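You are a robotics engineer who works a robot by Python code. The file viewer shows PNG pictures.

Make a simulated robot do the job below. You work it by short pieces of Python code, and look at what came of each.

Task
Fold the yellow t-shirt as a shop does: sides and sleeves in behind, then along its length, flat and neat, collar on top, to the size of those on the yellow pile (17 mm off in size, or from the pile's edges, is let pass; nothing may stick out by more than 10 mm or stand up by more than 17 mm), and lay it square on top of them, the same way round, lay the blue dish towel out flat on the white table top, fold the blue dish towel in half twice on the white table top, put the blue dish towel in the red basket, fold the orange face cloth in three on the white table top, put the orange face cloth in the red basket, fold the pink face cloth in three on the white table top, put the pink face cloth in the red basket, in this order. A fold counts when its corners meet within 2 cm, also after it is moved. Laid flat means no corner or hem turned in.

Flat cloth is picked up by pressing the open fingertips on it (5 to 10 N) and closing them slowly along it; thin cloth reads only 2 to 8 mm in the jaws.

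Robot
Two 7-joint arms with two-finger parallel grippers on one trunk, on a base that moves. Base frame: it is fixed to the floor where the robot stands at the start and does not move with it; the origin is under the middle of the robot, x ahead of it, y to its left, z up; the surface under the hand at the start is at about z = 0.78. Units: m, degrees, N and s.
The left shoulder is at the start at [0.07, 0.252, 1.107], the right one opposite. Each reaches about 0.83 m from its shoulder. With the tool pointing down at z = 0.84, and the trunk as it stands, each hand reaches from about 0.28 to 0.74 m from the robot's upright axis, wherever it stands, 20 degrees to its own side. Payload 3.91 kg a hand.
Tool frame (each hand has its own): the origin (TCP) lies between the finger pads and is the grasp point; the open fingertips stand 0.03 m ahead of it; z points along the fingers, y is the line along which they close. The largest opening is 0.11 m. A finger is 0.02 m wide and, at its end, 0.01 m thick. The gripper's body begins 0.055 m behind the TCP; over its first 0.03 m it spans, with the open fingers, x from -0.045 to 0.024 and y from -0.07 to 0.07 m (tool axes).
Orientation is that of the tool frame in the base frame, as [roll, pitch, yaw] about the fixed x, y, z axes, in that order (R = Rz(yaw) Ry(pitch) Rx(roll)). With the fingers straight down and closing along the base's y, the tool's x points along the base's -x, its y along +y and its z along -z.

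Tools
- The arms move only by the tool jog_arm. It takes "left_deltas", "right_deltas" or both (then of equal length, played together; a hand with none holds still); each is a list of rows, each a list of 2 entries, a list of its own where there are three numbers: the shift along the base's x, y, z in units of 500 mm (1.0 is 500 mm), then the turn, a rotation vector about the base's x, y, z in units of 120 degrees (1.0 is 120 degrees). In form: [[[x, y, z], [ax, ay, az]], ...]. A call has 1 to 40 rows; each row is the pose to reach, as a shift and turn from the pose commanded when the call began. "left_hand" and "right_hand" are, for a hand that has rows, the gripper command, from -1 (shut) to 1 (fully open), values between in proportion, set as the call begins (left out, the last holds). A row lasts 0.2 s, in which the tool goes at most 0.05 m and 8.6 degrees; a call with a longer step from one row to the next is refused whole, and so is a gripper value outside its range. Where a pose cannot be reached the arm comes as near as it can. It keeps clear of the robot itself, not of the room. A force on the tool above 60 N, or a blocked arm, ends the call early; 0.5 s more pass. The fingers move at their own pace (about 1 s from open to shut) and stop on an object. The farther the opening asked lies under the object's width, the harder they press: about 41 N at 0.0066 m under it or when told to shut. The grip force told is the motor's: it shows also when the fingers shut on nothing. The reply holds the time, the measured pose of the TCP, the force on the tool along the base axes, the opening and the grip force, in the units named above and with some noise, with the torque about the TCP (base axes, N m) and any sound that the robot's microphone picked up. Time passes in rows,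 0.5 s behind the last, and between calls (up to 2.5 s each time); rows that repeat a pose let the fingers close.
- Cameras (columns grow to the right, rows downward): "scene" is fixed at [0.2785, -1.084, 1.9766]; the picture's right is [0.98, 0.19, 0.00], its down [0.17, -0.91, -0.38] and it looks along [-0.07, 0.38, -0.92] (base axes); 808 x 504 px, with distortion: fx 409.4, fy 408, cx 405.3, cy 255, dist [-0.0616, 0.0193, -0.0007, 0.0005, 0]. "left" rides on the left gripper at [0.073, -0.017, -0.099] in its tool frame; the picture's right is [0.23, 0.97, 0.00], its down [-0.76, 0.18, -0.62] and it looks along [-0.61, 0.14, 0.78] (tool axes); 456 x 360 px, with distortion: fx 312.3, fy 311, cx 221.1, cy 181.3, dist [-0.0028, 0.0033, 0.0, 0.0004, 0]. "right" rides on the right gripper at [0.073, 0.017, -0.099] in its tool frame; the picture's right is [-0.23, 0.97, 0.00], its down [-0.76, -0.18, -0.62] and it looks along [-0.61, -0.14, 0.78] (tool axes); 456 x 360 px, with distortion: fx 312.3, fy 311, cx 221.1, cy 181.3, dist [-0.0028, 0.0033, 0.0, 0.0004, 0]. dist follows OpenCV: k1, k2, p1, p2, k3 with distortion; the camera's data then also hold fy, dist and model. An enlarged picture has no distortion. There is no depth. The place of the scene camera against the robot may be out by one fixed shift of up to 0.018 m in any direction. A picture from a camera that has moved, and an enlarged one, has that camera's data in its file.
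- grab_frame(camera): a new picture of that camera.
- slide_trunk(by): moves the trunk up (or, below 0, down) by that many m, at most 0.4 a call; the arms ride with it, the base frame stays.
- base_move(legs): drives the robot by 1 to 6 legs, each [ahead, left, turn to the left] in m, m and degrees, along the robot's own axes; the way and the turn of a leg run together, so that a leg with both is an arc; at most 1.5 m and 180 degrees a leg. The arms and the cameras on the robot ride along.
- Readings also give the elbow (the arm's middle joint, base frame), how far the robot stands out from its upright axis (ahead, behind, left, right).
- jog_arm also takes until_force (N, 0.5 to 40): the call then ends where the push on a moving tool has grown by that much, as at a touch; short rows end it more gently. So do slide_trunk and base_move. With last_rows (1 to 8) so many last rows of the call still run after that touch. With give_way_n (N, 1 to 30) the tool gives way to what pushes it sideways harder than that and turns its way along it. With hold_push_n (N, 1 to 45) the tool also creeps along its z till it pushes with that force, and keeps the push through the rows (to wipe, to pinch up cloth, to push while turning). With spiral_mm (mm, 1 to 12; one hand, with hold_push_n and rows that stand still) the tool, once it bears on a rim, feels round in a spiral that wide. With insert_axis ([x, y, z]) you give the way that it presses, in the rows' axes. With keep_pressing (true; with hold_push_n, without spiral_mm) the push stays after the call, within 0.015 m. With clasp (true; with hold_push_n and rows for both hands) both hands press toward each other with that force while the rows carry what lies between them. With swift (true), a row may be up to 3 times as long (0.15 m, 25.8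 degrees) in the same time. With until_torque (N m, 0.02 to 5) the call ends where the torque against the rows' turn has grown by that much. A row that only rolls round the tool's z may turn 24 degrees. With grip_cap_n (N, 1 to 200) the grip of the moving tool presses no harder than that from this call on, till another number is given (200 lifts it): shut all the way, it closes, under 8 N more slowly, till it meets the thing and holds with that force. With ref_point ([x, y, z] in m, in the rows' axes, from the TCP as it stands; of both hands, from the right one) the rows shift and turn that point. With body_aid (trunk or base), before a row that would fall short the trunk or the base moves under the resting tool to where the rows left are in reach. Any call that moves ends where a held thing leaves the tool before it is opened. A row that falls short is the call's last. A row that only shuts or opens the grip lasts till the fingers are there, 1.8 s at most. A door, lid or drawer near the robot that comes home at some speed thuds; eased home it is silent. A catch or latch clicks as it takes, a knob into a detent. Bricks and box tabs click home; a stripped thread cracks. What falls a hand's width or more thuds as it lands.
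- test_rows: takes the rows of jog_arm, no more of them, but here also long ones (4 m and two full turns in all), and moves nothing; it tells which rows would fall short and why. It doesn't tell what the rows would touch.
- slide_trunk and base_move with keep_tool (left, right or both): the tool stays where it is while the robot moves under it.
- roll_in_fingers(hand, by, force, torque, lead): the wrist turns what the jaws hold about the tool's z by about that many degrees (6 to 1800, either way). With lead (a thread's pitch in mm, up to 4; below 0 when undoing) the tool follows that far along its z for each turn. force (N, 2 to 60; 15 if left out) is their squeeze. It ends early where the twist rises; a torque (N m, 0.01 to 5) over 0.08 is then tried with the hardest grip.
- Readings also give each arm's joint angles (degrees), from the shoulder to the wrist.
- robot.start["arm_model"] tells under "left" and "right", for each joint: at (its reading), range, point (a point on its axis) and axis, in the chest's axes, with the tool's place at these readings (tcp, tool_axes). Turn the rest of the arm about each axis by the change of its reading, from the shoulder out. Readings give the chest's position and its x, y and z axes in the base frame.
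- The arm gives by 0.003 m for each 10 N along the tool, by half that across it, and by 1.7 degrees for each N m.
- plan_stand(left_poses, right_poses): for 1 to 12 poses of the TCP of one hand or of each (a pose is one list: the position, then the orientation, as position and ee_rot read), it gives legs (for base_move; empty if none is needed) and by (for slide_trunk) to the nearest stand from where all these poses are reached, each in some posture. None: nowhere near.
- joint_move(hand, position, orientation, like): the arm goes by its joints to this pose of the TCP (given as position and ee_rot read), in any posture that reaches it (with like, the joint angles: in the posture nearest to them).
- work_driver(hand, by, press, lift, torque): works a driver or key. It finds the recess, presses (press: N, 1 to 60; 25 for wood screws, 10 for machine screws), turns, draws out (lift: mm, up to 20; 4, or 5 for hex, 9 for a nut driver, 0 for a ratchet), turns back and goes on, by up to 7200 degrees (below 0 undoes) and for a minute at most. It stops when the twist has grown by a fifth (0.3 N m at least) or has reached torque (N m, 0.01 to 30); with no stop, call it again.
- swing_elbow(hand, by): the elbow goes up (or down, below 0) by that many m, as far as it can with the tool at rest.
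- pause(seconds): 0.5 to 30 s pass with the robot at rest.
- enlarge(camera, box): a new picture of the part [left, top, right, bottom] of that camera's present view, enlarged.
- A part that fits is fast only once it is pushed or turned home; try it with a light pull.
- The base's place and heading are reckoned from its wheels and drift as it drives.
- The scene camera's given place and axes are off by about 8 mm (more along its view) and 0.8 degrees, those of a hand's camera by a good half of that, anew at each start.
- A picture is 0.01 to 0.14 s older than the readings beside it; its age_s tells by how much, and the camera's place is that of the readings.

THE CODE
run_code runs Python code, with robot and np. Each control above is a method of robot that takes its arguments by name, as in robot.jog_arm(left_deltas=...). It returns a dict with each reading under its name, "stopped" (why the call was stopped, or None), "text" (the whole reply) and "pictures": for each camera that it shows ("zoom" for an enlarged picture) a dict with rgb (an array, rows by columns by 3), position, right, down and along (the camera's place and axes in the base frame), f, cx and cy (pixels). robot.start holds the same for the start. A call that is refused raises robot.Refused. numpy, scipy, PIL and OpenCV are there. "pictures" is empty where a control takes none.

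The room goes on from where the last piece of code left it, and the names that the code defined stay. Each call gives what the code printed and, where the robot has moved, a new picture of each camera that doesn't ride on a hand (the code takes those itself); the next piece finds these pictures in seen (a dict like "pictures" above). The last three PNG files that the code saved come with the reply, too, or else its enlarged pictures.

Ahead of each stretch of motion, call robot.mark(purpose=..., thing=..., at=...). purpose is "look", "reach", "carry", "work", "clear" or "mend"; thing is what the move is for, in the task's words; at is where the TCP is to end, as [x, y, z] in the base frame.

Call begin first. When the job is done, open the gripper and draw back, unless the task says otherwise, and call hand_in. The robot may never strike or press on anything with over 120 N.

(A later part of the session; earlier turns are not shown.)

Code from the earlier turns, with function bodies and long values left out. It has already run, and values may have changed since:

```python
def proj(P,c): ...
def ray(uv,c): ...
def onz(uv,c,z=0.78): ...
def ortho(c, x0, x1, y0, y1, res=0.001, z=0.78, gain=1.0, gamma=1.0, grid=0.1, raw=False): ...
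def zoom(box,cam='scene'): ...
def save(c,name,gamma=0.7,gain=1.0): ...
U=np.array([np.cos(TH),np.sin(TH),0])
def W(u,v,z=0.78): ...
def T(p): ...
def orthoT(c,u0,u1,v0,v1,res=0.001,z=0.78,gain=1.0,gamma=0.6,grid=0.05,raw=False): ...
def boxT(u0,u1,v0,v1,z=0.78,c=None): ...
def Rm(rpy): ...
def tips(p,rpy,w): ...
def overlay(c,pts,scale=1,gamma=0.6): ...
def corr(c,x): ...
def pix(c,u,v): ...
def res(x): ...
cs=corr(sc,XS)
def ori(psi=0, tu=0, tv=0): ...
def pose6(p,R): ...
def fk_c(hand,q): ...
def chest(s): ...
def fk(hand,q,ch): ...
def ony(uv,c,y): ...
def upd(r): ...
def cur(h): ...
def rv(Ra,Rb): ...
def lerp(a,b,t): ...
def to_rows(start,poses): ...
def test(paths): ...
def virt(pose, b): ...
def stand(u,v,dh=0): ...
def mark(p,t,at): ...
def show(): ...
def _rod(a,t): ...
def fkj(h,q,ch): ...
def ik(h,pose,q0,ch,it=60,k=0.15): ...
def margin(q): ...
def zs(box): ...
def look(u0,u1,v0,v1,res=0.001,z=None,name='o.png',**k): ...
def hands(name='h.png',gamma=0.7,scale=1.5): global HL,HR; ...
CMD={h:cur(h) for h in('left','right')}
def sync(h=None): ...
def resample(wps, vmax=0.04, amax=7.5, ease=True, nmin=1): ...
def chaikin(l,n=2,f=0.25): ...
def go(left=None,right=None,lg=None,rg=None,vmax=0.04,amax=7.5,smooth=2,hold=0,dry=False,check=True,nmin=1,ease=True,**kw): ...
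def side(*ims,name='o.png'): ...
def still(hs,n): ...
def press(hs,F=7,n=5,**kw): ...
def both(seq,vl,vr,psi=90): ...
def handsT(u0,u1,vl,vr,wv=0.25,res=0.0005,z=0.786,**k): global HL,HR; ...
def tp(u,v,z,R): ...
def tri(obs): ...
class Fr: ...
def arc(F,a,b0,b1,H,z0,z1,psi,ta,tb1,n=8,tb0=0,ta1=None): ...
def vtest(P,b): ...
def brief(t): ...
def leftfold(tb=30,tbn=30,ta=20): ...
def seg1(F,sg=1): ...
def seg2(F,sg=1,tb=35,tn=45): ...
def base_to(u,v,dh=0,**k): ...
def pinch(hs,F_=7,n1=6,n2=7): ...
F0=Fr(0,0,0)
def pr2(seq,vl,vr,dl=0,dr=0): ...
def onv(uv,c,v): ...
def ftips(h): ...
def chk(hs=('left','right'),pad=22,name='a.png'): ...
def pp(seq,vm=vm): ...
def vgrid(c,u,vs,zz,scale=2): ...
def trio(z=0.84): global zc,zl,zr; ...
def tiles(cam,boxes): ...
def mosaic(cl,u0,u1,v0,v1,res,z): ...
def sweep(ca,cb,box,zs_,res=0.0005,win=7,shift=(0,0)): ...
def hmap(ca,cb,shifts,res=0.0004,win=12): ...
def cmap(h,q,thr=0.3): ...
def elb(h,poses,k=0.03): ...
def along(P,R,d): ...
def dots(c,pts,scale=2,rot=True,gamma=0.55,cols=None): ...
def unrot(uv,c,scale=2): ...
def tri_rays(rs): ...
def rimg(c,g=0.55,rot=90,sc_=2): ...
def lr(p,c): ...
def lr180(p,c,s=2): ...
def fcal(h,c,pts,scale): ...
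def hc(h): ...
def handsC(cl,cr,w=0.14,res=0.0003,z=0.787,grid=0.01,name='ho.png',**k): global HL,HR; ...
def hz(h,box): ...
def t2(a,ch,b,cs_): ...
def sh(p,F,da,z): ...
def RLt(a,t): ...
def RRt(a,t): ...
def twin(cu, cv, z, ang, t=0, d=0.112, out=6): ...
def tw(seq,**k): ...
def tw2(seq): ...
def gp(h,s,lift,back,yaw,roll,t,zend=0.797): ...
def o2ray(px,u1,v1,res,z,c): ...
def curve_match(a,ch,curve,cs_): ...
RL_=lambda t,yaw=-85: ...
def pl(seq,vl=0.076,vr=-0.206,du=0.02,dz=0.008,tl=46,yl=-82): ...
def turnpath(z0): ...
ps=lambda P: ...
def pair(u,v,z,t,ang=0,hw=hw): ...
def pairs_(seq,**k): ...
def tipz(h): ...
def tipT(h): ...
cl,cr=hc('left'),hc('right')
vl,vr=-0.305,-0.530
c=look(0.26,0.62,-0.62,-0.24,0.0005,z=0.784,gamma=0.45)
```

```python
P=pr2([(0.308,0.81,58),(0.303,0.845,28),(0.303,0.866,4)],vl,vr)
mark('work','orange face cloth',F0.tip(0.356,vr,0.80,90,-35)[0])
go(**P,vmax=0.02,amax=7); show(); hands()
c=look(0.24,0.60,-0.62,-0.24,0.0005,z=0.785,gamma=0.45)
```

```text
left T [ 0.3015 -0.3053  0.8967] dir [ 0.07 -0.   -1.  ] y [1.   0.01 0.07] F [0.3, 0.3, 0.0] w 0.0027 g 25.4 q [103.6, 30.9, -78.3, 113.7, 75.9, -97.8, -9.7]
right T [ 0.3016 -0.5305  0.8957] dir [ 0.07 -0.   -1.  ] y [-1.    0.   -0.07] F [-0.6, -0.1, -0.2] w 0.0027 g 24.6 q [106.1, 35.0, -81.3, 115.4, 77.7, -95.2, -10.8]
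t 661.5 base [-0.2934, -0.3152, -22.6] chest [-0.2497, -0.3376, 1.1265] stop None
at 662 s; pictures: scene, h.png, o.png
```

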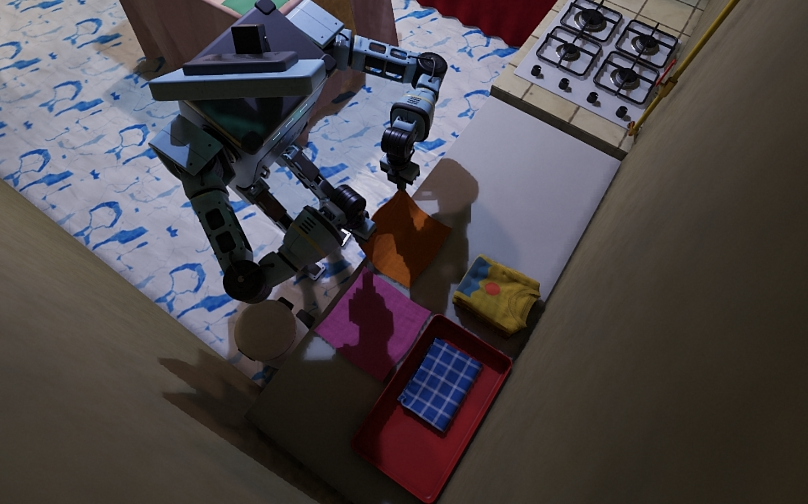

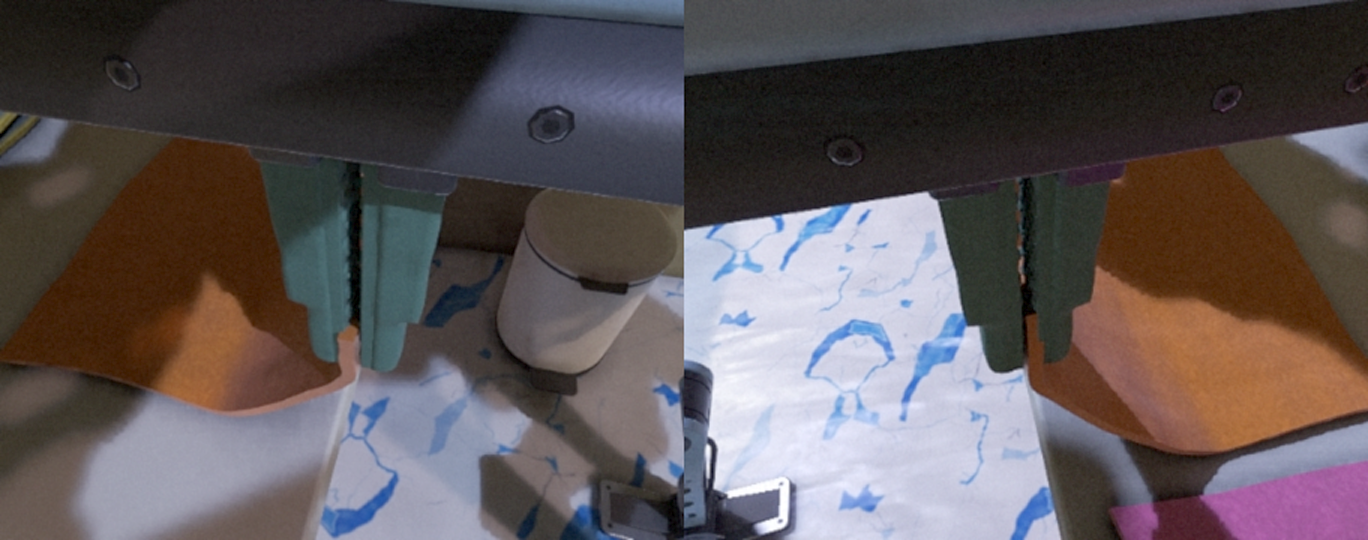

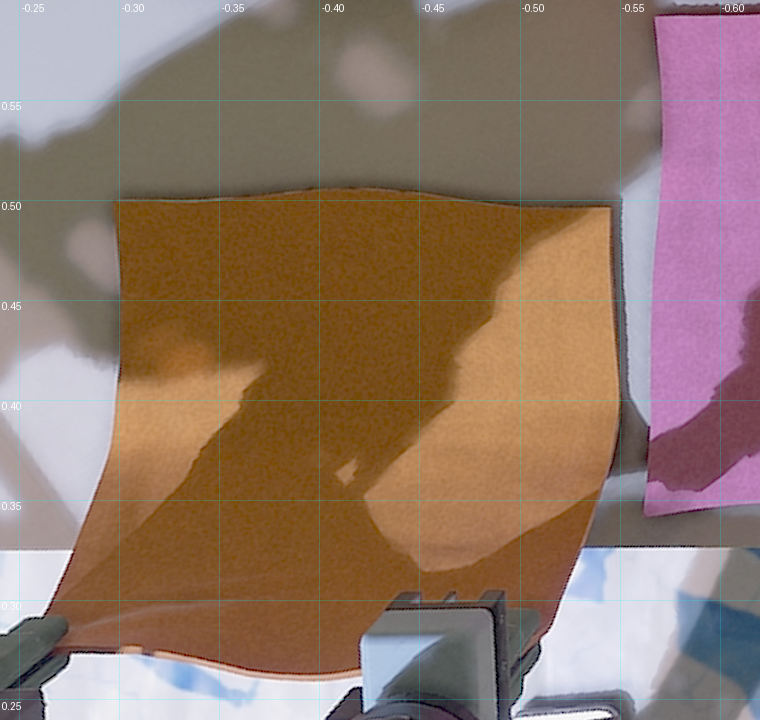

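```python
P=pr2([(0.275,0.866,0)],vl,vr)
P2=pr2([(0.288,0.842,-8),(0.322,0.83,-22),(0.346,0.808,-33)],vl-0.002,vr-0.002,dl=0.003)
go(**P,vmax=0.015); go(**P2,vmax=0.015,amax=5); show(); hands()
c=look(0.24,0.60,-0.62,-0.24,0.0005,z=0.785,gamma=0.45); handsC((0.38,-0.32),(0.38,-0.52),w=0.22,res=0.0004,gamma=0.45)
```

```text
left T [ 0.3652 -0.3069  0.8335] dir [-0.54  0.   -0.84] y [ 0.84  0.   -0.54] F [-0.1, 0.0, 0.4] w 0.0027 g 25.3 q [102.5, 13.5, -83.2, 60.3, 99.1, -107.2, -40.8]
right T [ 0.3628 -0.5325  0.8328] dir [-0.55 -0.   -0.84] y [-0.84  0.    0.55] F [-0.4, -0.3, 0.1] w 0.0027 g 24.8 q [104.1, 17.7, -86.9, 63.6, 102.4, -105.7, -41.8]
t 664.9 base [-0.2934, -0.3152, -22.6] chest [-0.2495, -0.3374, 1.1259] stop None
at 665 s; pictures: scene, h.png, o.png, ho.png
```

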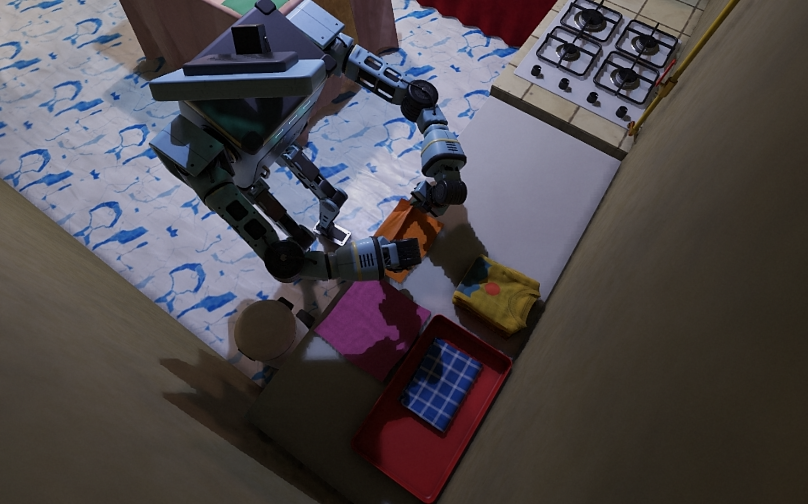

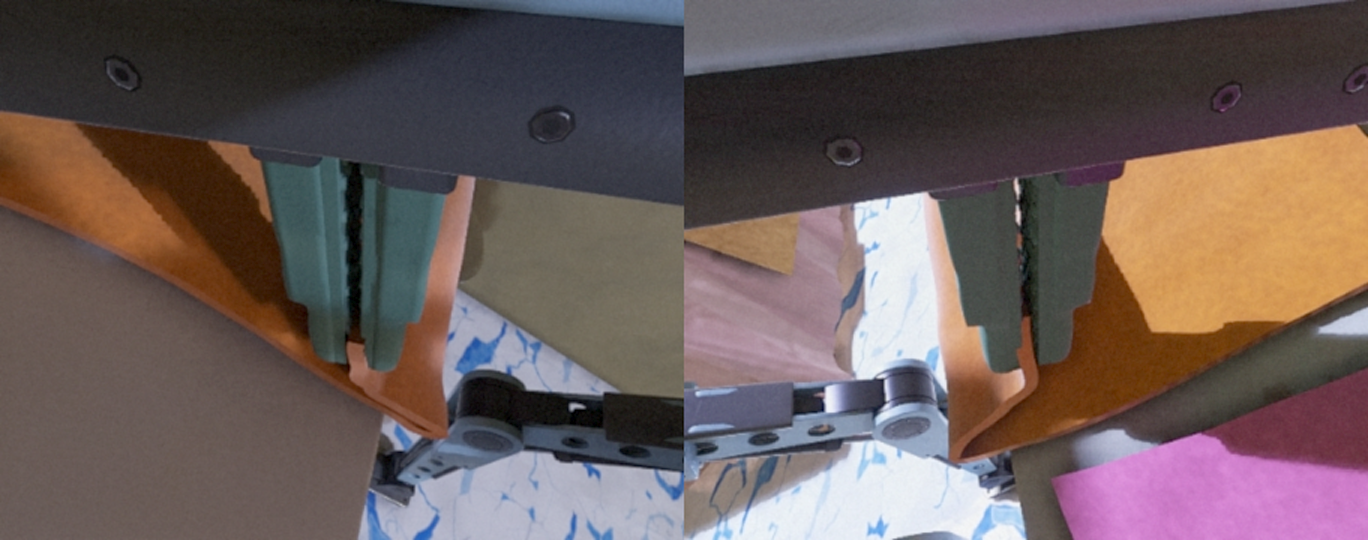

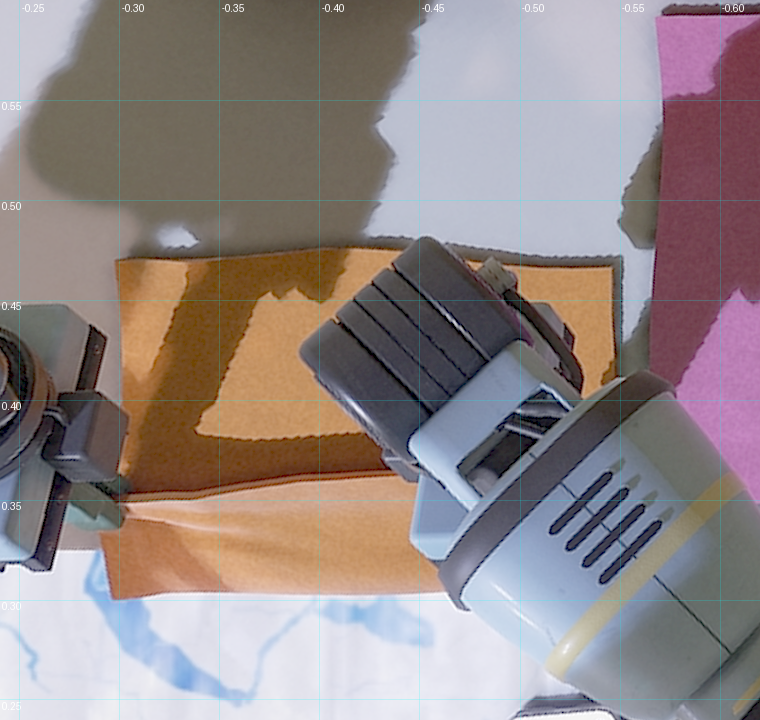

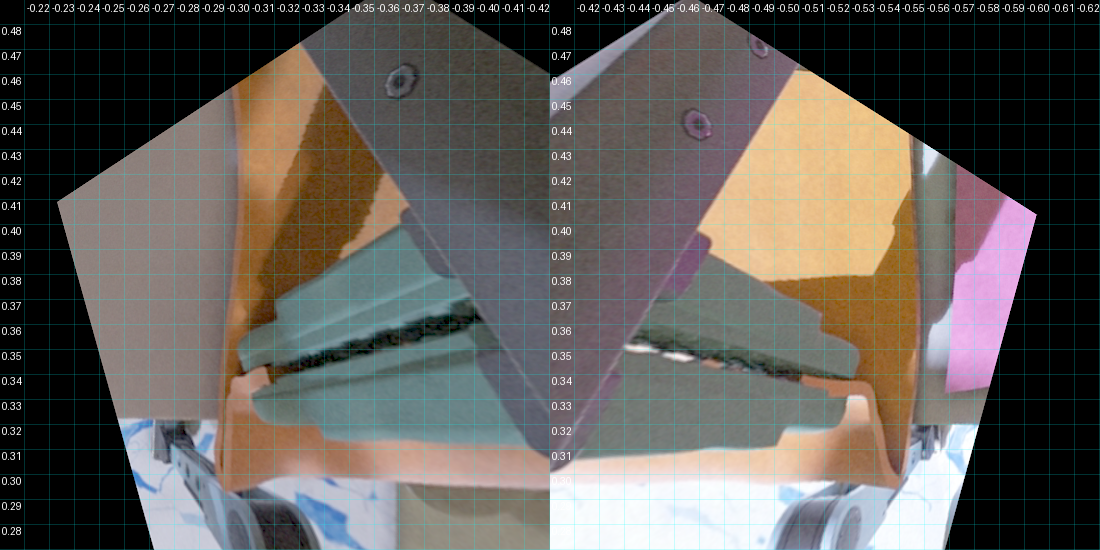

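```python
Lf=F0.tip(0.356,-0.311,0.799,-90,-35); Rf=F0.tip(0.352,-0.537,0.799,90,-35)
go(left=[Lf],right=[Rf],vmax=0.01,hold=1)
mark('clear','orange face cloth',F0.tip(0.37,-0.537,0.85,90,-15)[0])
go(left=[Lf],right=[Rf],lg=0.022,rg=0.022,nmin=2,check=False)
go(**pr2([(0.377,0.820,-33),(0.38,0.85,-15)],-0.311,-0.537),vmax=0.018)
vl,vr=-0.312,-0.538
P=pr2([(0.35,0.865,15),(0.305,0.845,45),(0.286,0.805,64),(0.296,0.785,72)],vl,vr)
mark('reach','orange face cloth',F0.tip(0.32,vr,0.793,90,72)[0])
go(**P,lg=0.07,rg=0.07,vmax=0.03,amax=7.5); show(); hands()
c=look(0.24,0.60,-0.62,-0.24,0.0005,z=0.786,gamma=0.45)
```

```text
left T [ 0.2674 -0.3121  0.7939] dir [ 0.95  0.   -0.31] y [0.31 0.   0.95] F [0.0, 0.2, 0.4] w 0.0706 g 0.0 q [91.2, 24.3, -121.5, 124.9, -21.5, -107.4, 24.0]
right T [ 0.2675 -0.5383  0.7939] dir [ 0.95 -0.01 -0.31] y [-0.31  0.   -0.95] F [-0.1, 0.1, -0.4] w 0.0698 g 0.1 q [89.4, 32.1, -120.7, 127.9, -26.2, -104.1, 22.2]
t 671.2 base [-0.2934, -0.3152, -22.6] chest [-0.2493, -0.3376, 1.1255] stop None
at 671 s; pictures: scene, h.png, o.png
```

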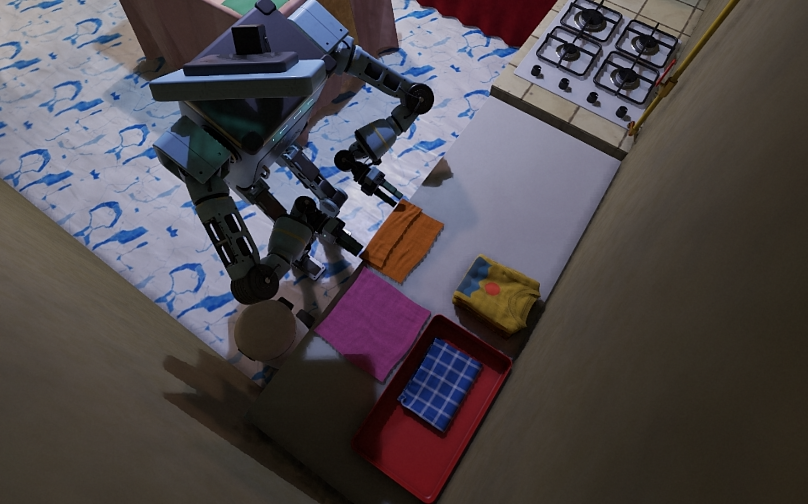

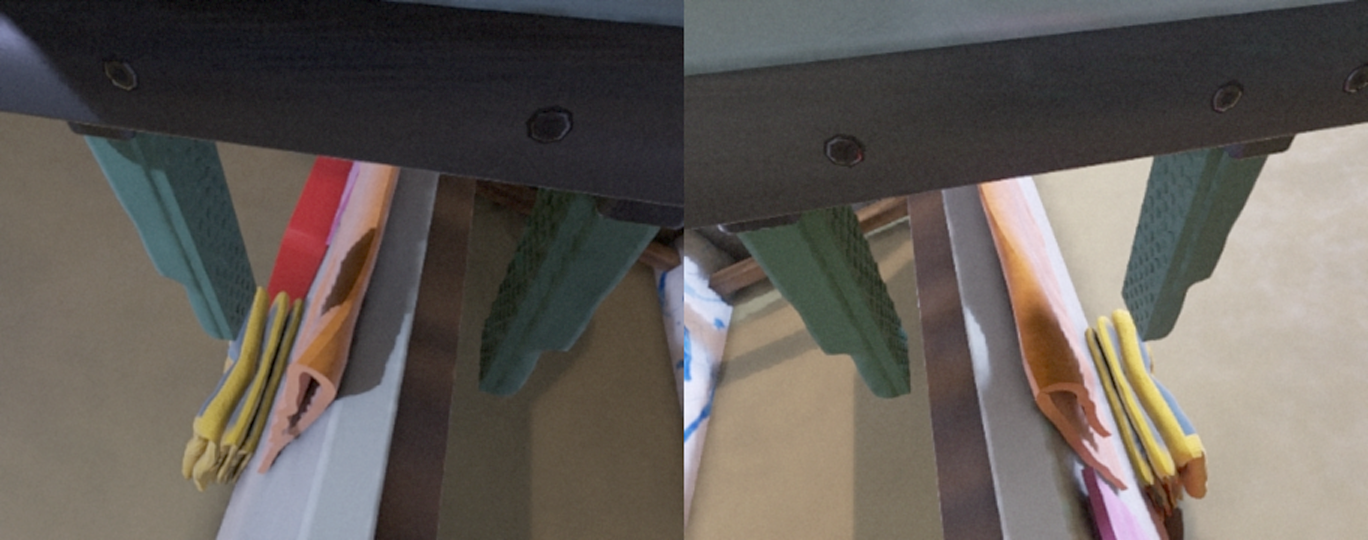

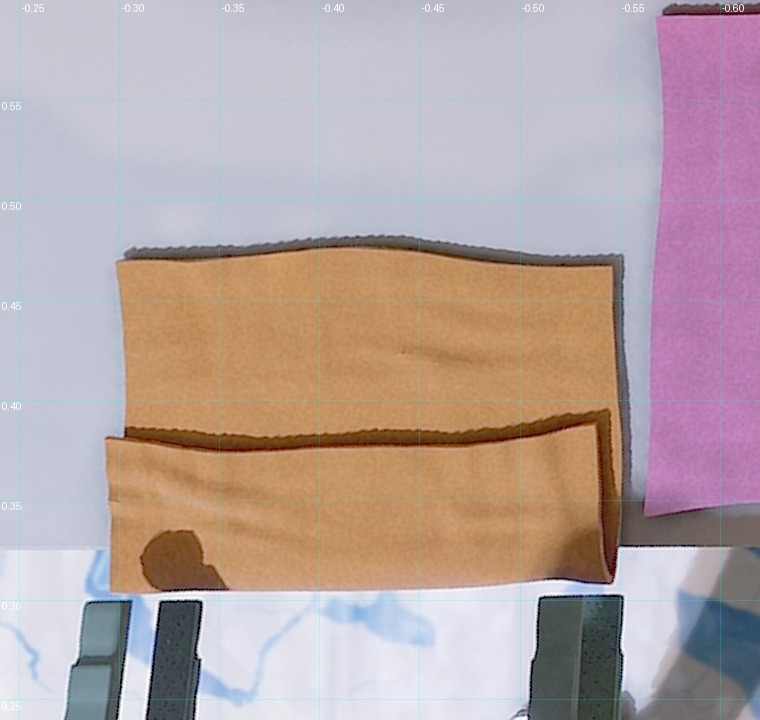

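```python
go(**pr2([(0.3225,0.791,72)],vl,vr),vmax=0.015,lg=0.04,rg=0.04,grip_cap_n=200)
go(**pr2([(0.3225,0.7935,72)],vl,vr),lg=0,rg=0,grip_cap_n=25,nmin=3,ease=False,hold=2)
upd(robot.jog_arm(**still(['left','right'],2),left_hand=-1,right_hand=-1,grip_cap_n=25)); show(); hands()
c=look(0.24,0.60,-0.62,-0.24,0.0005,z=0.786,gamma=0.45)
```

```text
left T [ 0.294  -0.3124  0.8029] dir [ 0.95  0.   -0.31] y [0.31 0.01 0.95] F [-0.2, -0.3, 0.3] w 0.0047 g 25.3 q [90.6, 26.8, -116.3, 123.2, -21.2, -102.2, 20.5]
right T [ 0.2944 -0.5387  0.803 ] dir [ 0.95 -0.   -0.31] y [-0.31  0.   -0.95] F [-0.1, 0.0, -0.5] w 0.0051 g 26.2 q [89.0, 34.6, -115.1, 126.5, -24.6, -98.5, 19.1]
t 675.8 base [-0.2934, -0.3152, -22.6] chest [-0.2493, -0.3375, 1.126] stop None
at 676 s; pictures: scene, h.png, o.png
```

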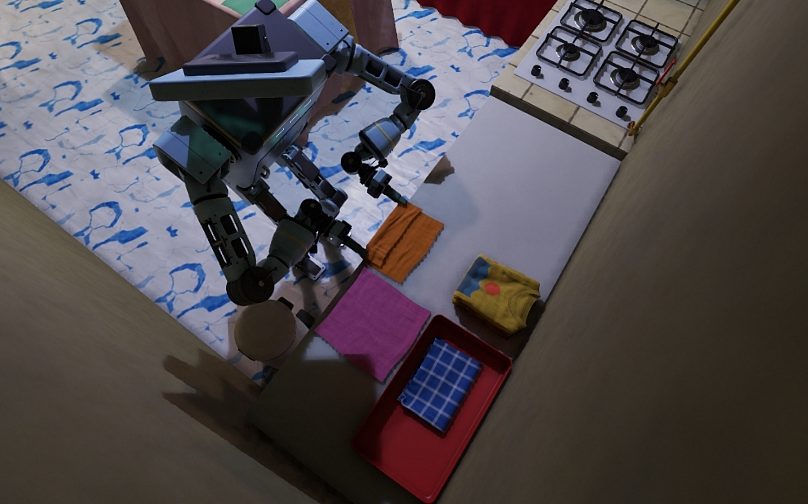

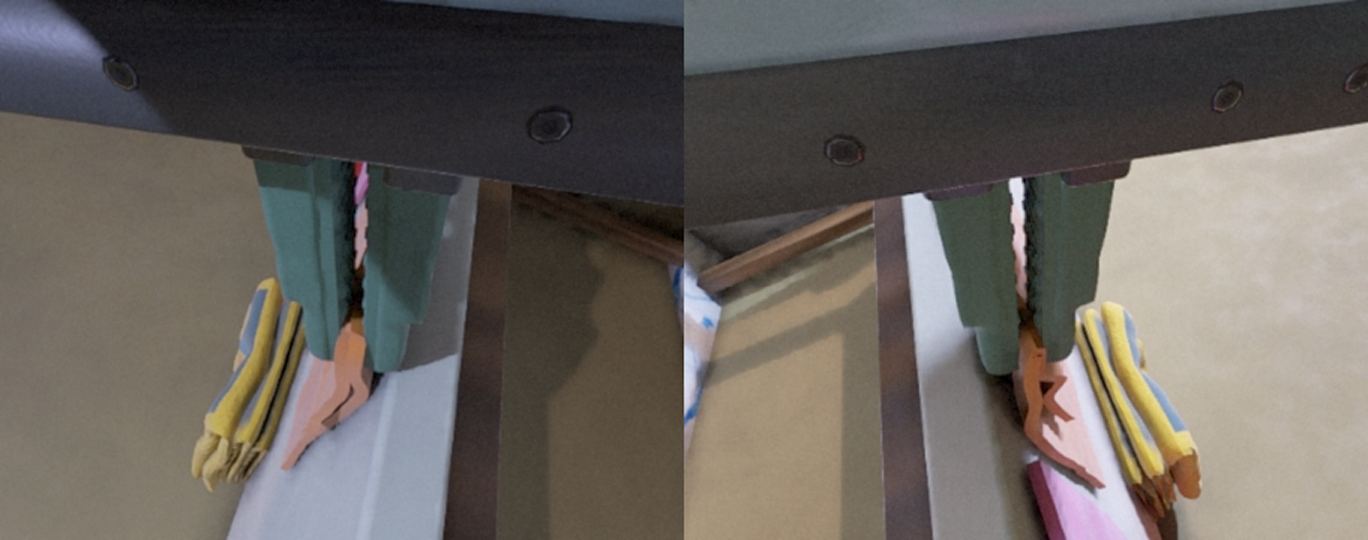

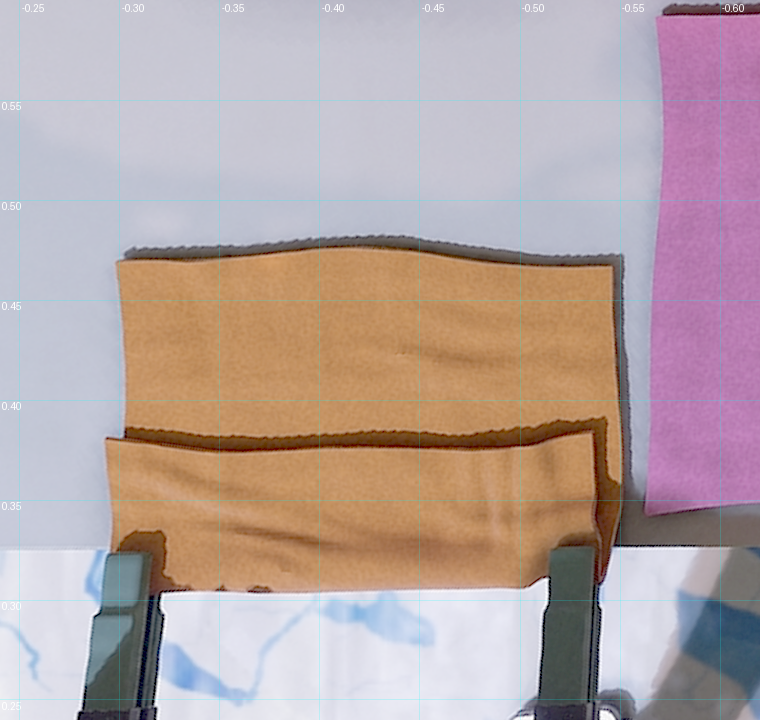

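```python
mark('work','orange face cloth',F0.tip(0.404,vr,0.806,90,-33)[0])
go(**pr2([(0.321,0.808,58),(0.32,0.838,30),(0.32,0.857,5)],vl,vr),vmax=0.02,amax=7); show(); hands()
c=look(0.24,0.60,-0.62,-0.24,0.0005,z=0.786,gamma=0.45)
```

```text
left T [ 0.3178 -0.3129  0.8876] dir [ 0.08  0.   -1.  ] y [1.   0.01 0.08] F [0.0, -0.8, 0.2] w 0.0051 g 25.4 q [104.5, 29.2, -80.5, 109.9, 74.7, -95.6, -11.3]
right T [ 0.3176 -0.5384  0.8866] dir [ 0.09 -0.01 -1.  ] y [-1.   -0.   -0.09] F [-0.5, 0.3, -0.2] w 0.0047 g 26.0 q [106.9, 35.8, -83.5, 113.2, 76.4, -92.6, -13.6]
t 678.5 base [-0.2934, -0.3152, -22.6] chest [-0.2494, -0.3376, 1.1262] stop None
at 679 s; pictures: scene, h.png, o.png
```

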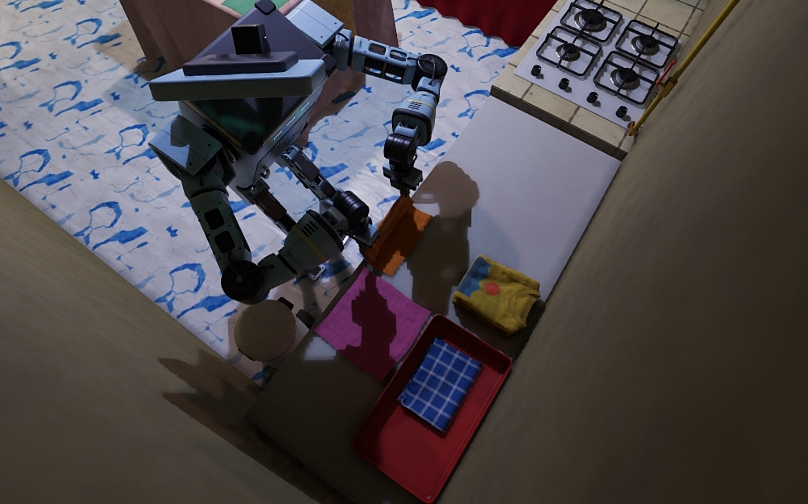

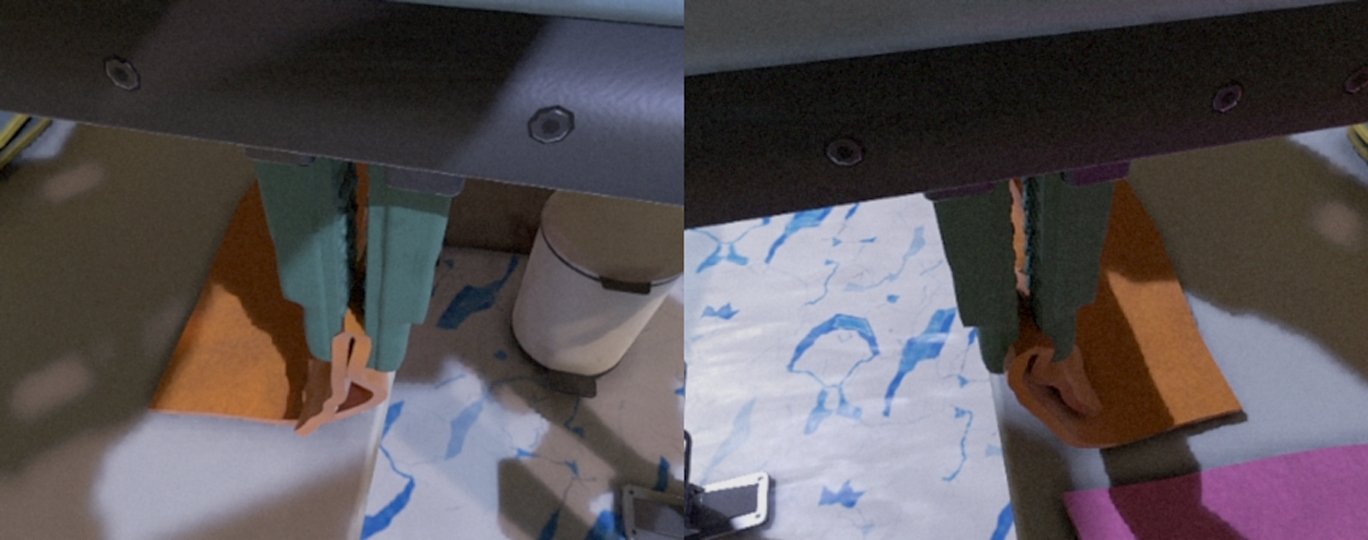

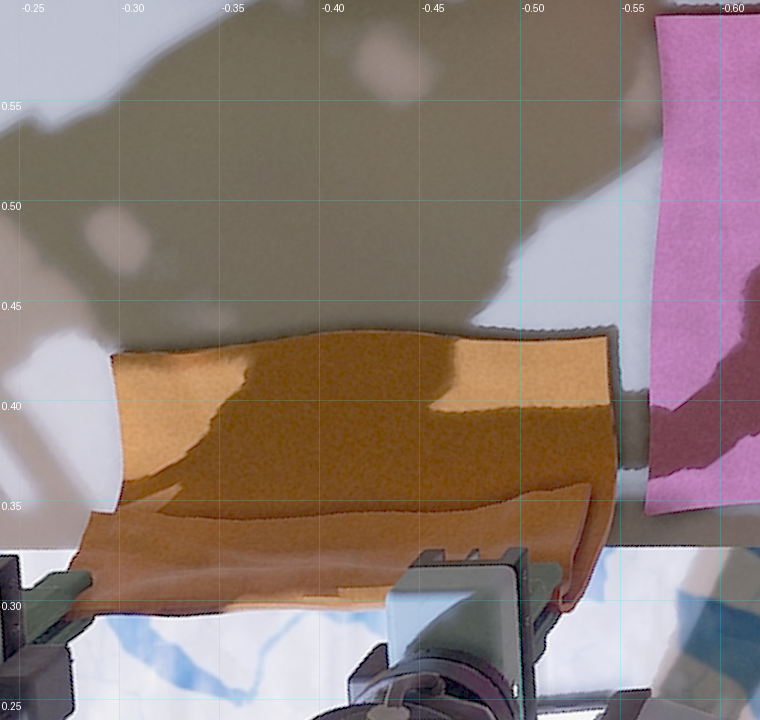

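```python
seq=[(0.334,0.858,-12),(0.352,0.856,-24),(0.379,0.831,-32),(0.396,0.812,-34)]
P=dict(left=[F0.tip(u,vl+0.001*i,z,-90,t) for i,(u,z,t) in enumerate(seq)],right=[F0.tip(u+d,vr,z,90,t) for (u,z,t),d in zip(seq,(0.004,0.008,0.011,0.012))])
go(**P,dry=True)
go(**P,vmax=0.014,amax=5); show(); hands()
c=look(0.24,0.60,-0.62,-0.24,0.0005,z=0.786,gamma=0.45); handsC((0.38,-0.32),(0.38,-0.52),w=0.16,res=0.0003,gamma=0.45)
```

```text
7 rows: every row is in reach
left T [ 0.4134 -0.3105  0.8366] dir [-0.56 -0.   -0.83] y [ 0.83  0.01 -0.56] F [-0.9, -3.0, 0.4] w 0.0051 g 25.7 q [106.0, 0.2, -85.8, 30.3, 97.7, -110.7, -57.4]
right T [ 0.4249 -0.5376  0.837 ] dir [-0.56 -0.   -0.83] y [-0.83 -0.    0.56] F [1.0, 2.8, 0.5] w 0.0047 g 25.4 q [107.3, 2.1, -89.8, 27.1, 100.0, -110.8, -63.1]
t 681.6 base [-0.2934, -0.3153, -22.6] chest [-0.249, -0.3378, 1.1252] stop None
at 682 s; pictures: scene, h.png, o.png, ho.png
```

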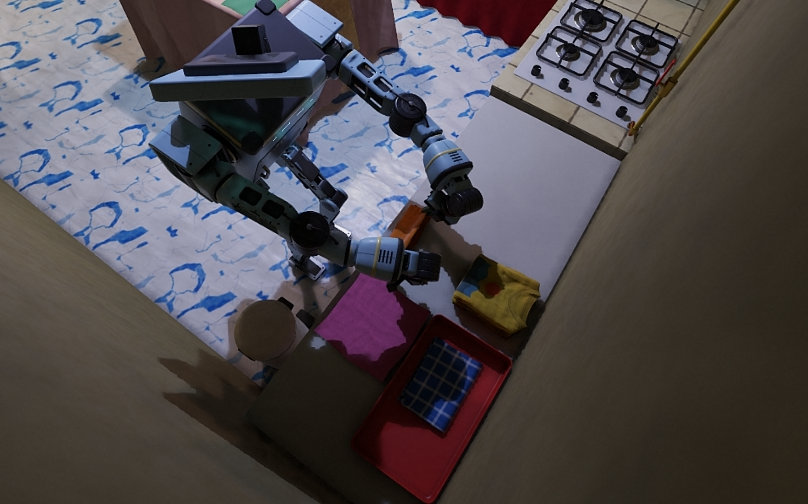

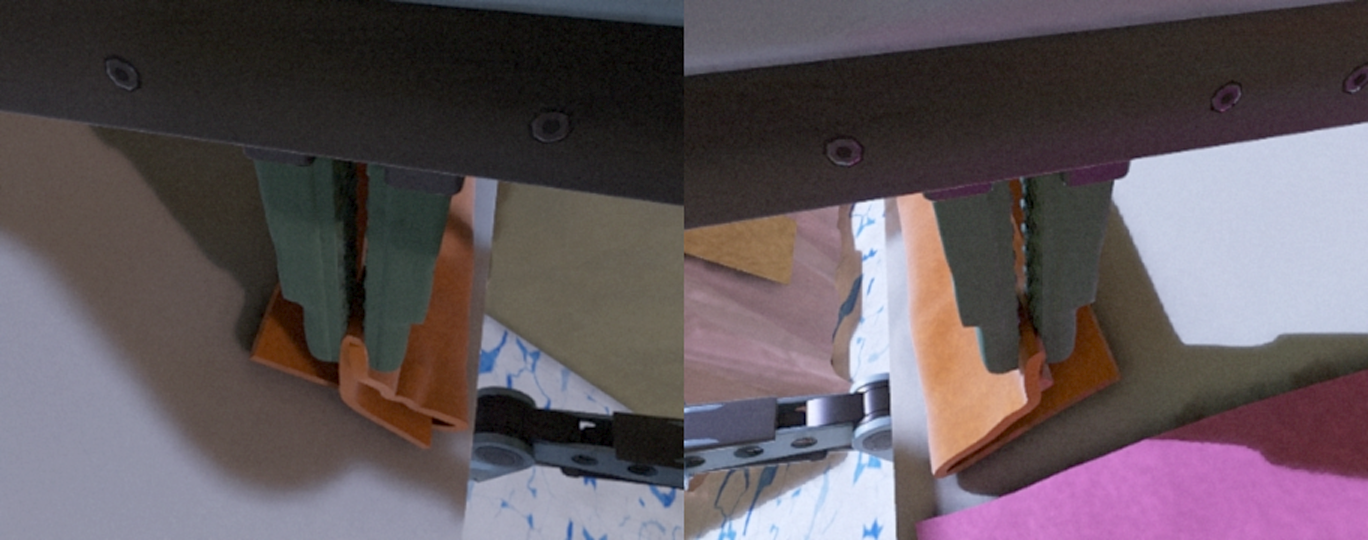

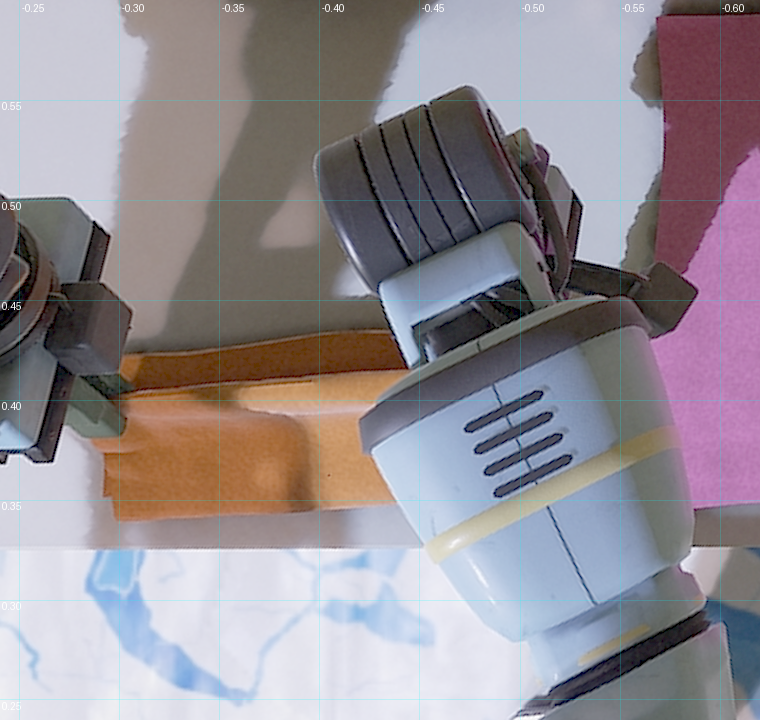

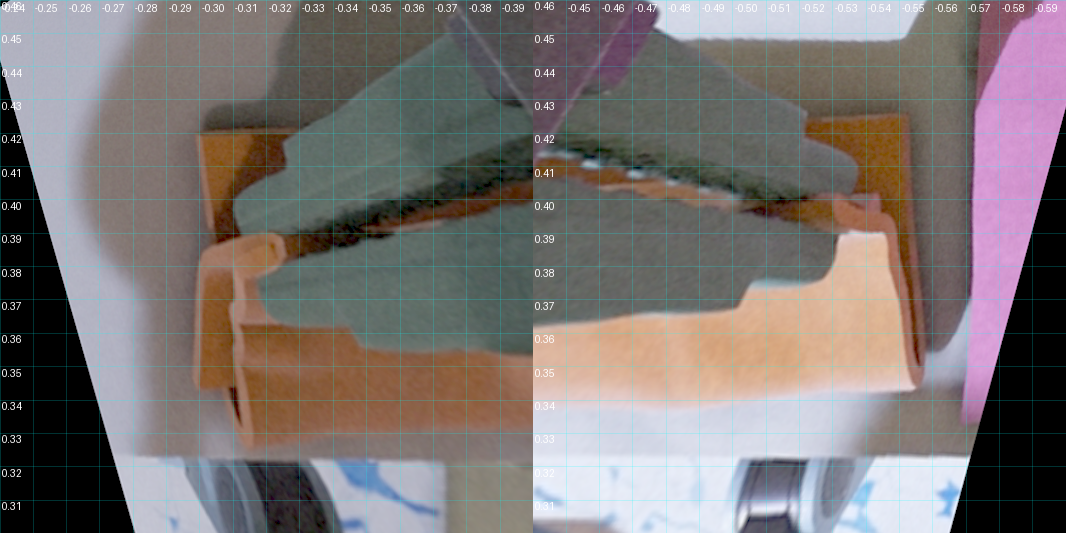

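```python
Lf=F0.tip(0.400,-0.313,0.805,-90,-34); Rf=F0.tip(0.409,-0.538,0.805,90,-34)
go(left=[Lf],right=[Rf],vmax=0.01,hold=1)
mark('clear','orange face cloth',F0.tip(0.40,-0.53,0.88,90,20)[0])
go(left=[Lf],right=[Rf],lg=0.022,rg=0.022,nmin=2,check=False)
go(left=[F0.tip(0.415,-0.313,0.824,-90,-30),F0.tip(0.42,-0.313,0.855,-90,-14)],right=[F0.tip(0.423,-0.538,0.824,90,-29),F0.tip(0.427,-0.538,0.855,90,-14)],vmax=0.018)
go(**pr2([(0.415,0.885,12),(0.41,0.885,35)],-0.335,-0.515),lg=0.06,rg=0.06,vmax=0.03); upd(robot.pause(seconds=1.5)); show(); hands()
c=look(0.28,0.50,-0.60,-0.26,0.0003,z=0.79,gamma=0.45)
```

```text
left T [ 0.3934 -0.3353  0.9099] dir [ 0.57  0.01 -0.82] y [0.82 0.01 0.57] F [0.1, 0.1, 0.4] w 0.0601 g 0.0 q [114.6, 26.2, -94.4, 111.1, 49.4, -83.9, -1.2]
right T [ 0.3928 -0.5154  0.9095] dir [ 0.57 -0.   -0.82] y [-0.82  0.   -0.57] F [-0.2, -0.6, -0.2] w 0.0597 g 0.0 q [115.5, 32.7, -95.5, 114.7, 49.7, -81.6, -2.9]
t 688.2 base [-0.2934, -0.3152, -22.6] chest [-0.2491, -0.3377, 1.1257] stop None
at 688 s; pictures: scene, h.png, o.png
```

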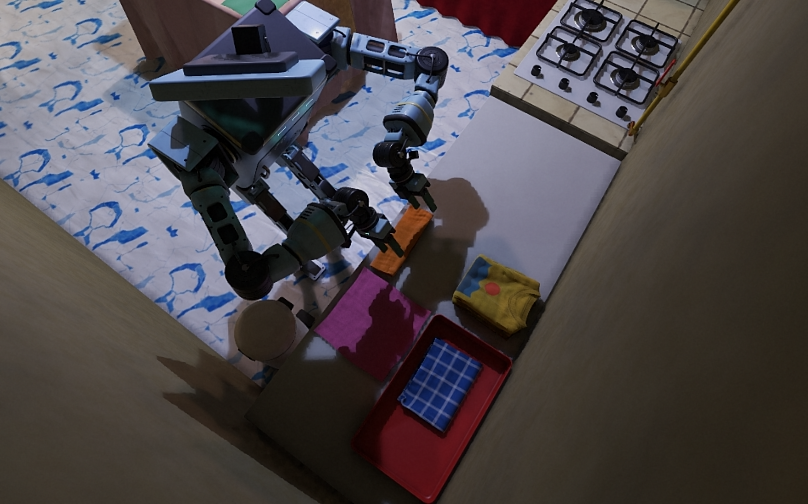

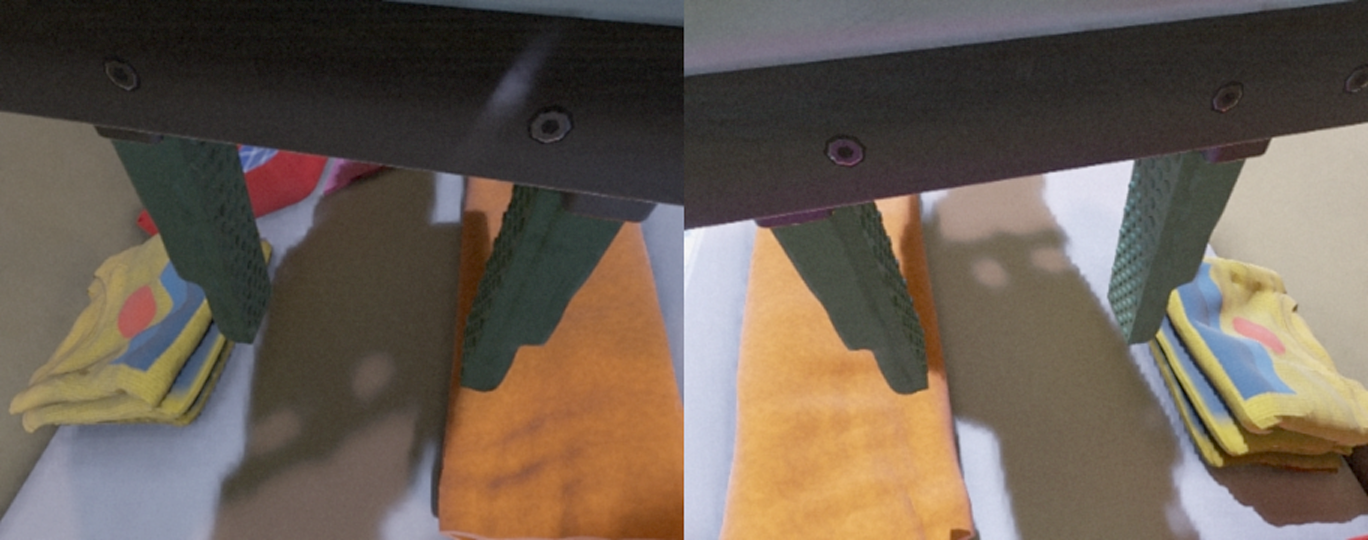

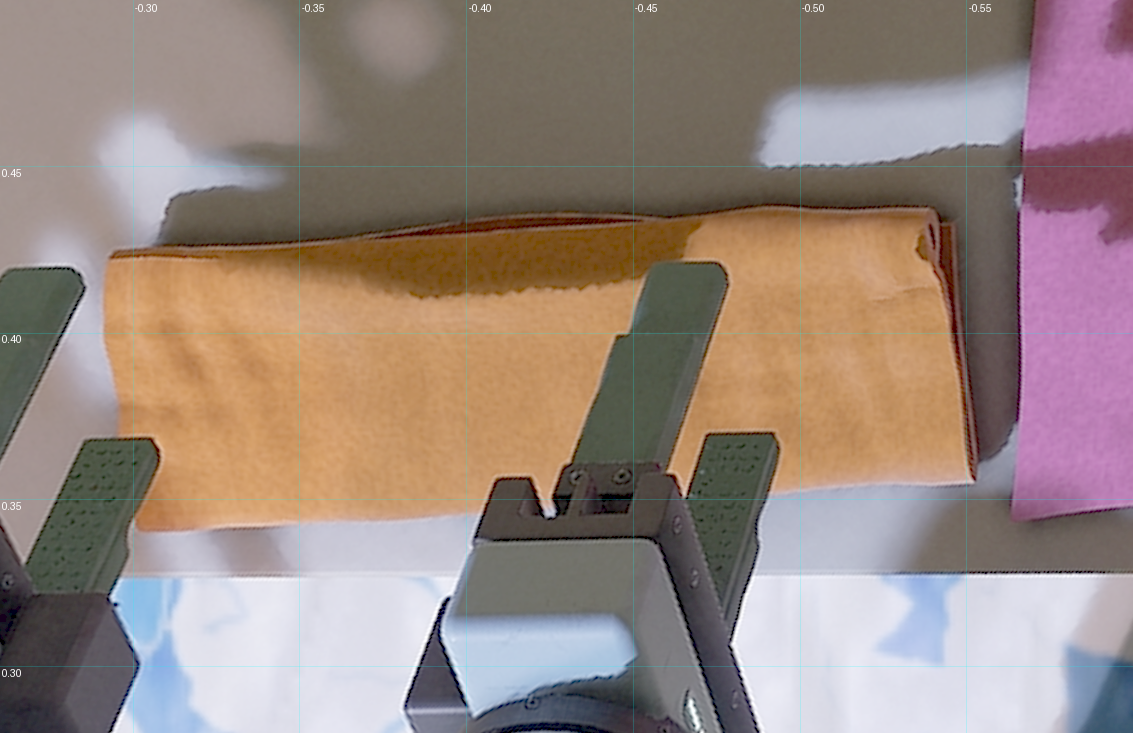

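```python
c1=zs(boxT(0.345,0.445,-0.565,-0.52,0.79,cs)); rimg(c1,0.4,0,2).save('o.png')
```

```text
at 688 s; pictures: o.png
```

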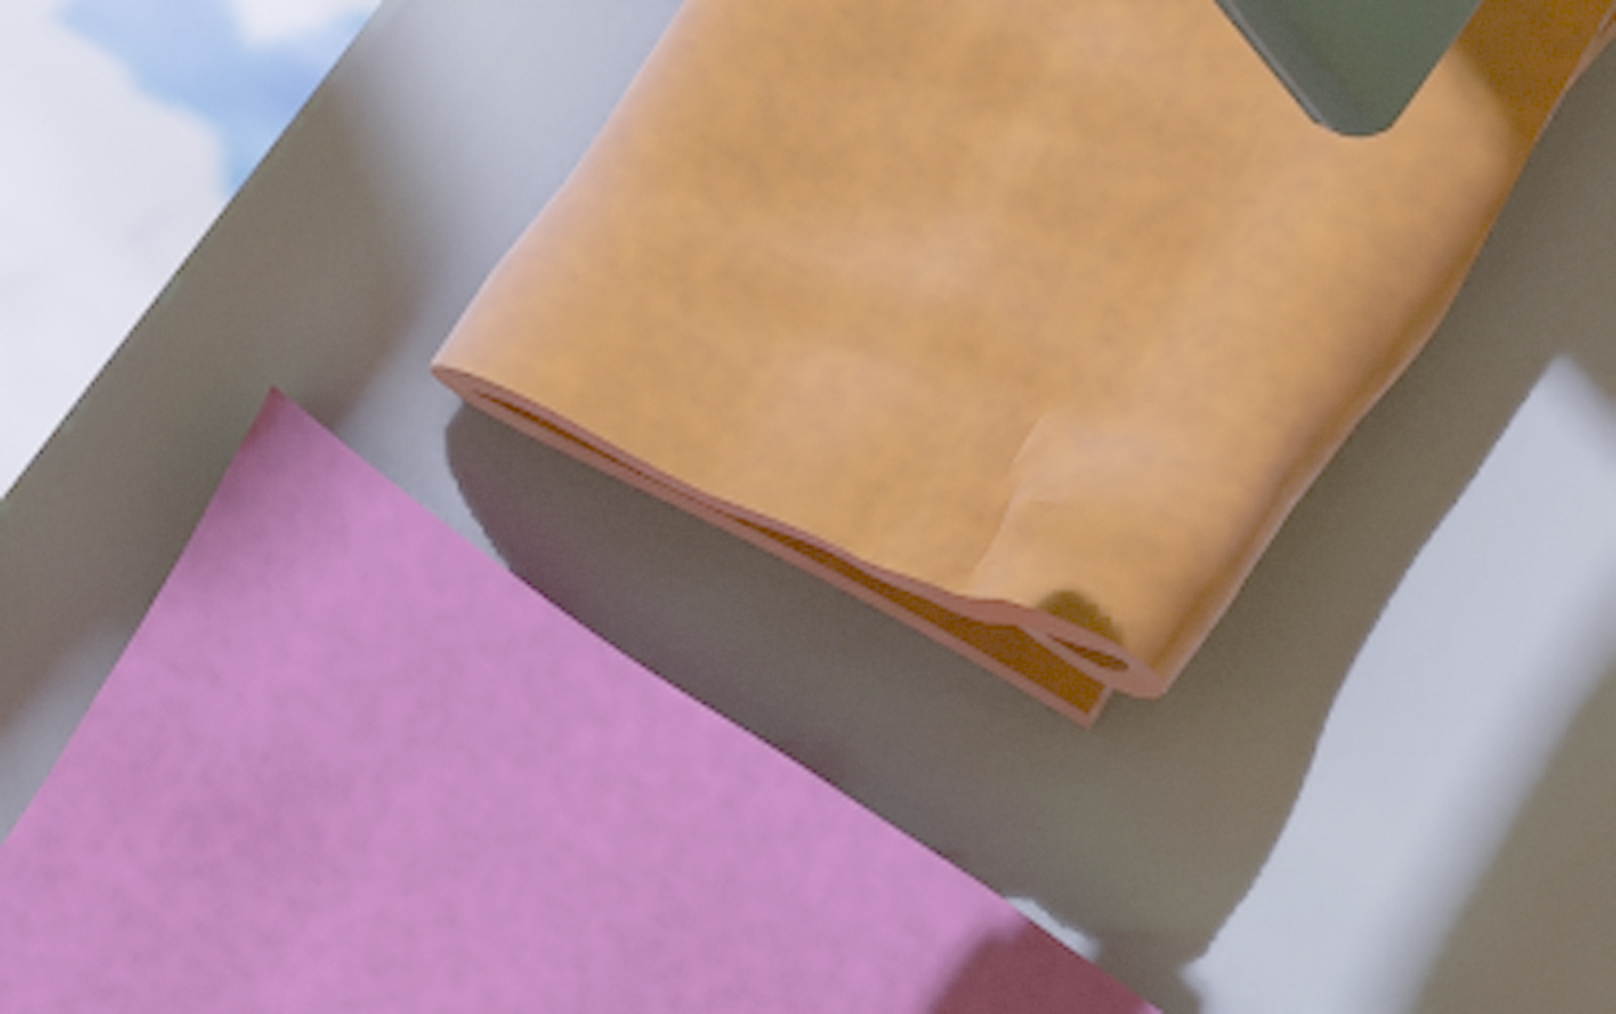

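```python
P=pr2([(0.418,0.835,35),(0.418,0.817,35)],-0.335,-0.515,dr=0.010)
mark('reach','orange face cloth',P['right'][-1][0])
go(**P,vmax=0.02)
press(['left','right'],3,4); show()
mark('work','orange face cloth',CMD['right'][0]-0.048*U)
go(left=[(CMD['left'][0]-0.037*U,CMD['left'][1])],right=[(CMD['right'][0]-0.047*U,CMD['right'][1])],vmax=0.012); show()
c=look(0.26,0.48,-0.60,-0.26,0.0003,z=0.79,gamma=0.45); hands()
```

```text
left T [ 0.4017 -0.3353  0.8411] dir [ 0.57  0.01 -0.82] y [0.82 0.01 0.57] F [0.3, 0.6, 1.7] w 0.0597 g 0.0 q [107.9, 25.0, -98.1, 106.0, 41.7, -78.6, -0.4]
right T [ 0.4123 -0.5154  0.8395] dir [ 0.57 -0.01 -0.82] y [-0.82  0.   -0.57] F [-0.6, 0.2, 1.6] w 0.0597 g 0.1 q [109.6, 30.6, -100.1, 107.3, 42.5, -74.4, -2.4]
t 690.8 base [-0.2934, -0.3152, -22.6] chest [-0.2492, -0.3376, 1.125] stop None
left T [ 0.365  -0.3352  0.8409] dir [ 0.57  0.01 -0.82] y [0.82 0.01 0.57] F [0.7, 0.1, 1.6] w 0.0597 g 0.0 q [106.8, 26.2, -98.4, 113.5, 39.5, -83.3, 4.1]
right T [ 0.3656 -0.5158  0.8393] dir [ 0.57 -0.01 -0.82] y [-0.82  0.   -0.57] F [0.9, -0.3, 1.6] w 0.0597 g 0.1 q [108.2, 32.6, -100.5, 116.9, 39.4, -80.2, 3.2]
t 692.2 base [-0.2934, -0.3152, -22.6] chest [-0.249, -0.3377, 1.125] stop None
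at 692 s; pictures: scene, o.png, h.png
```

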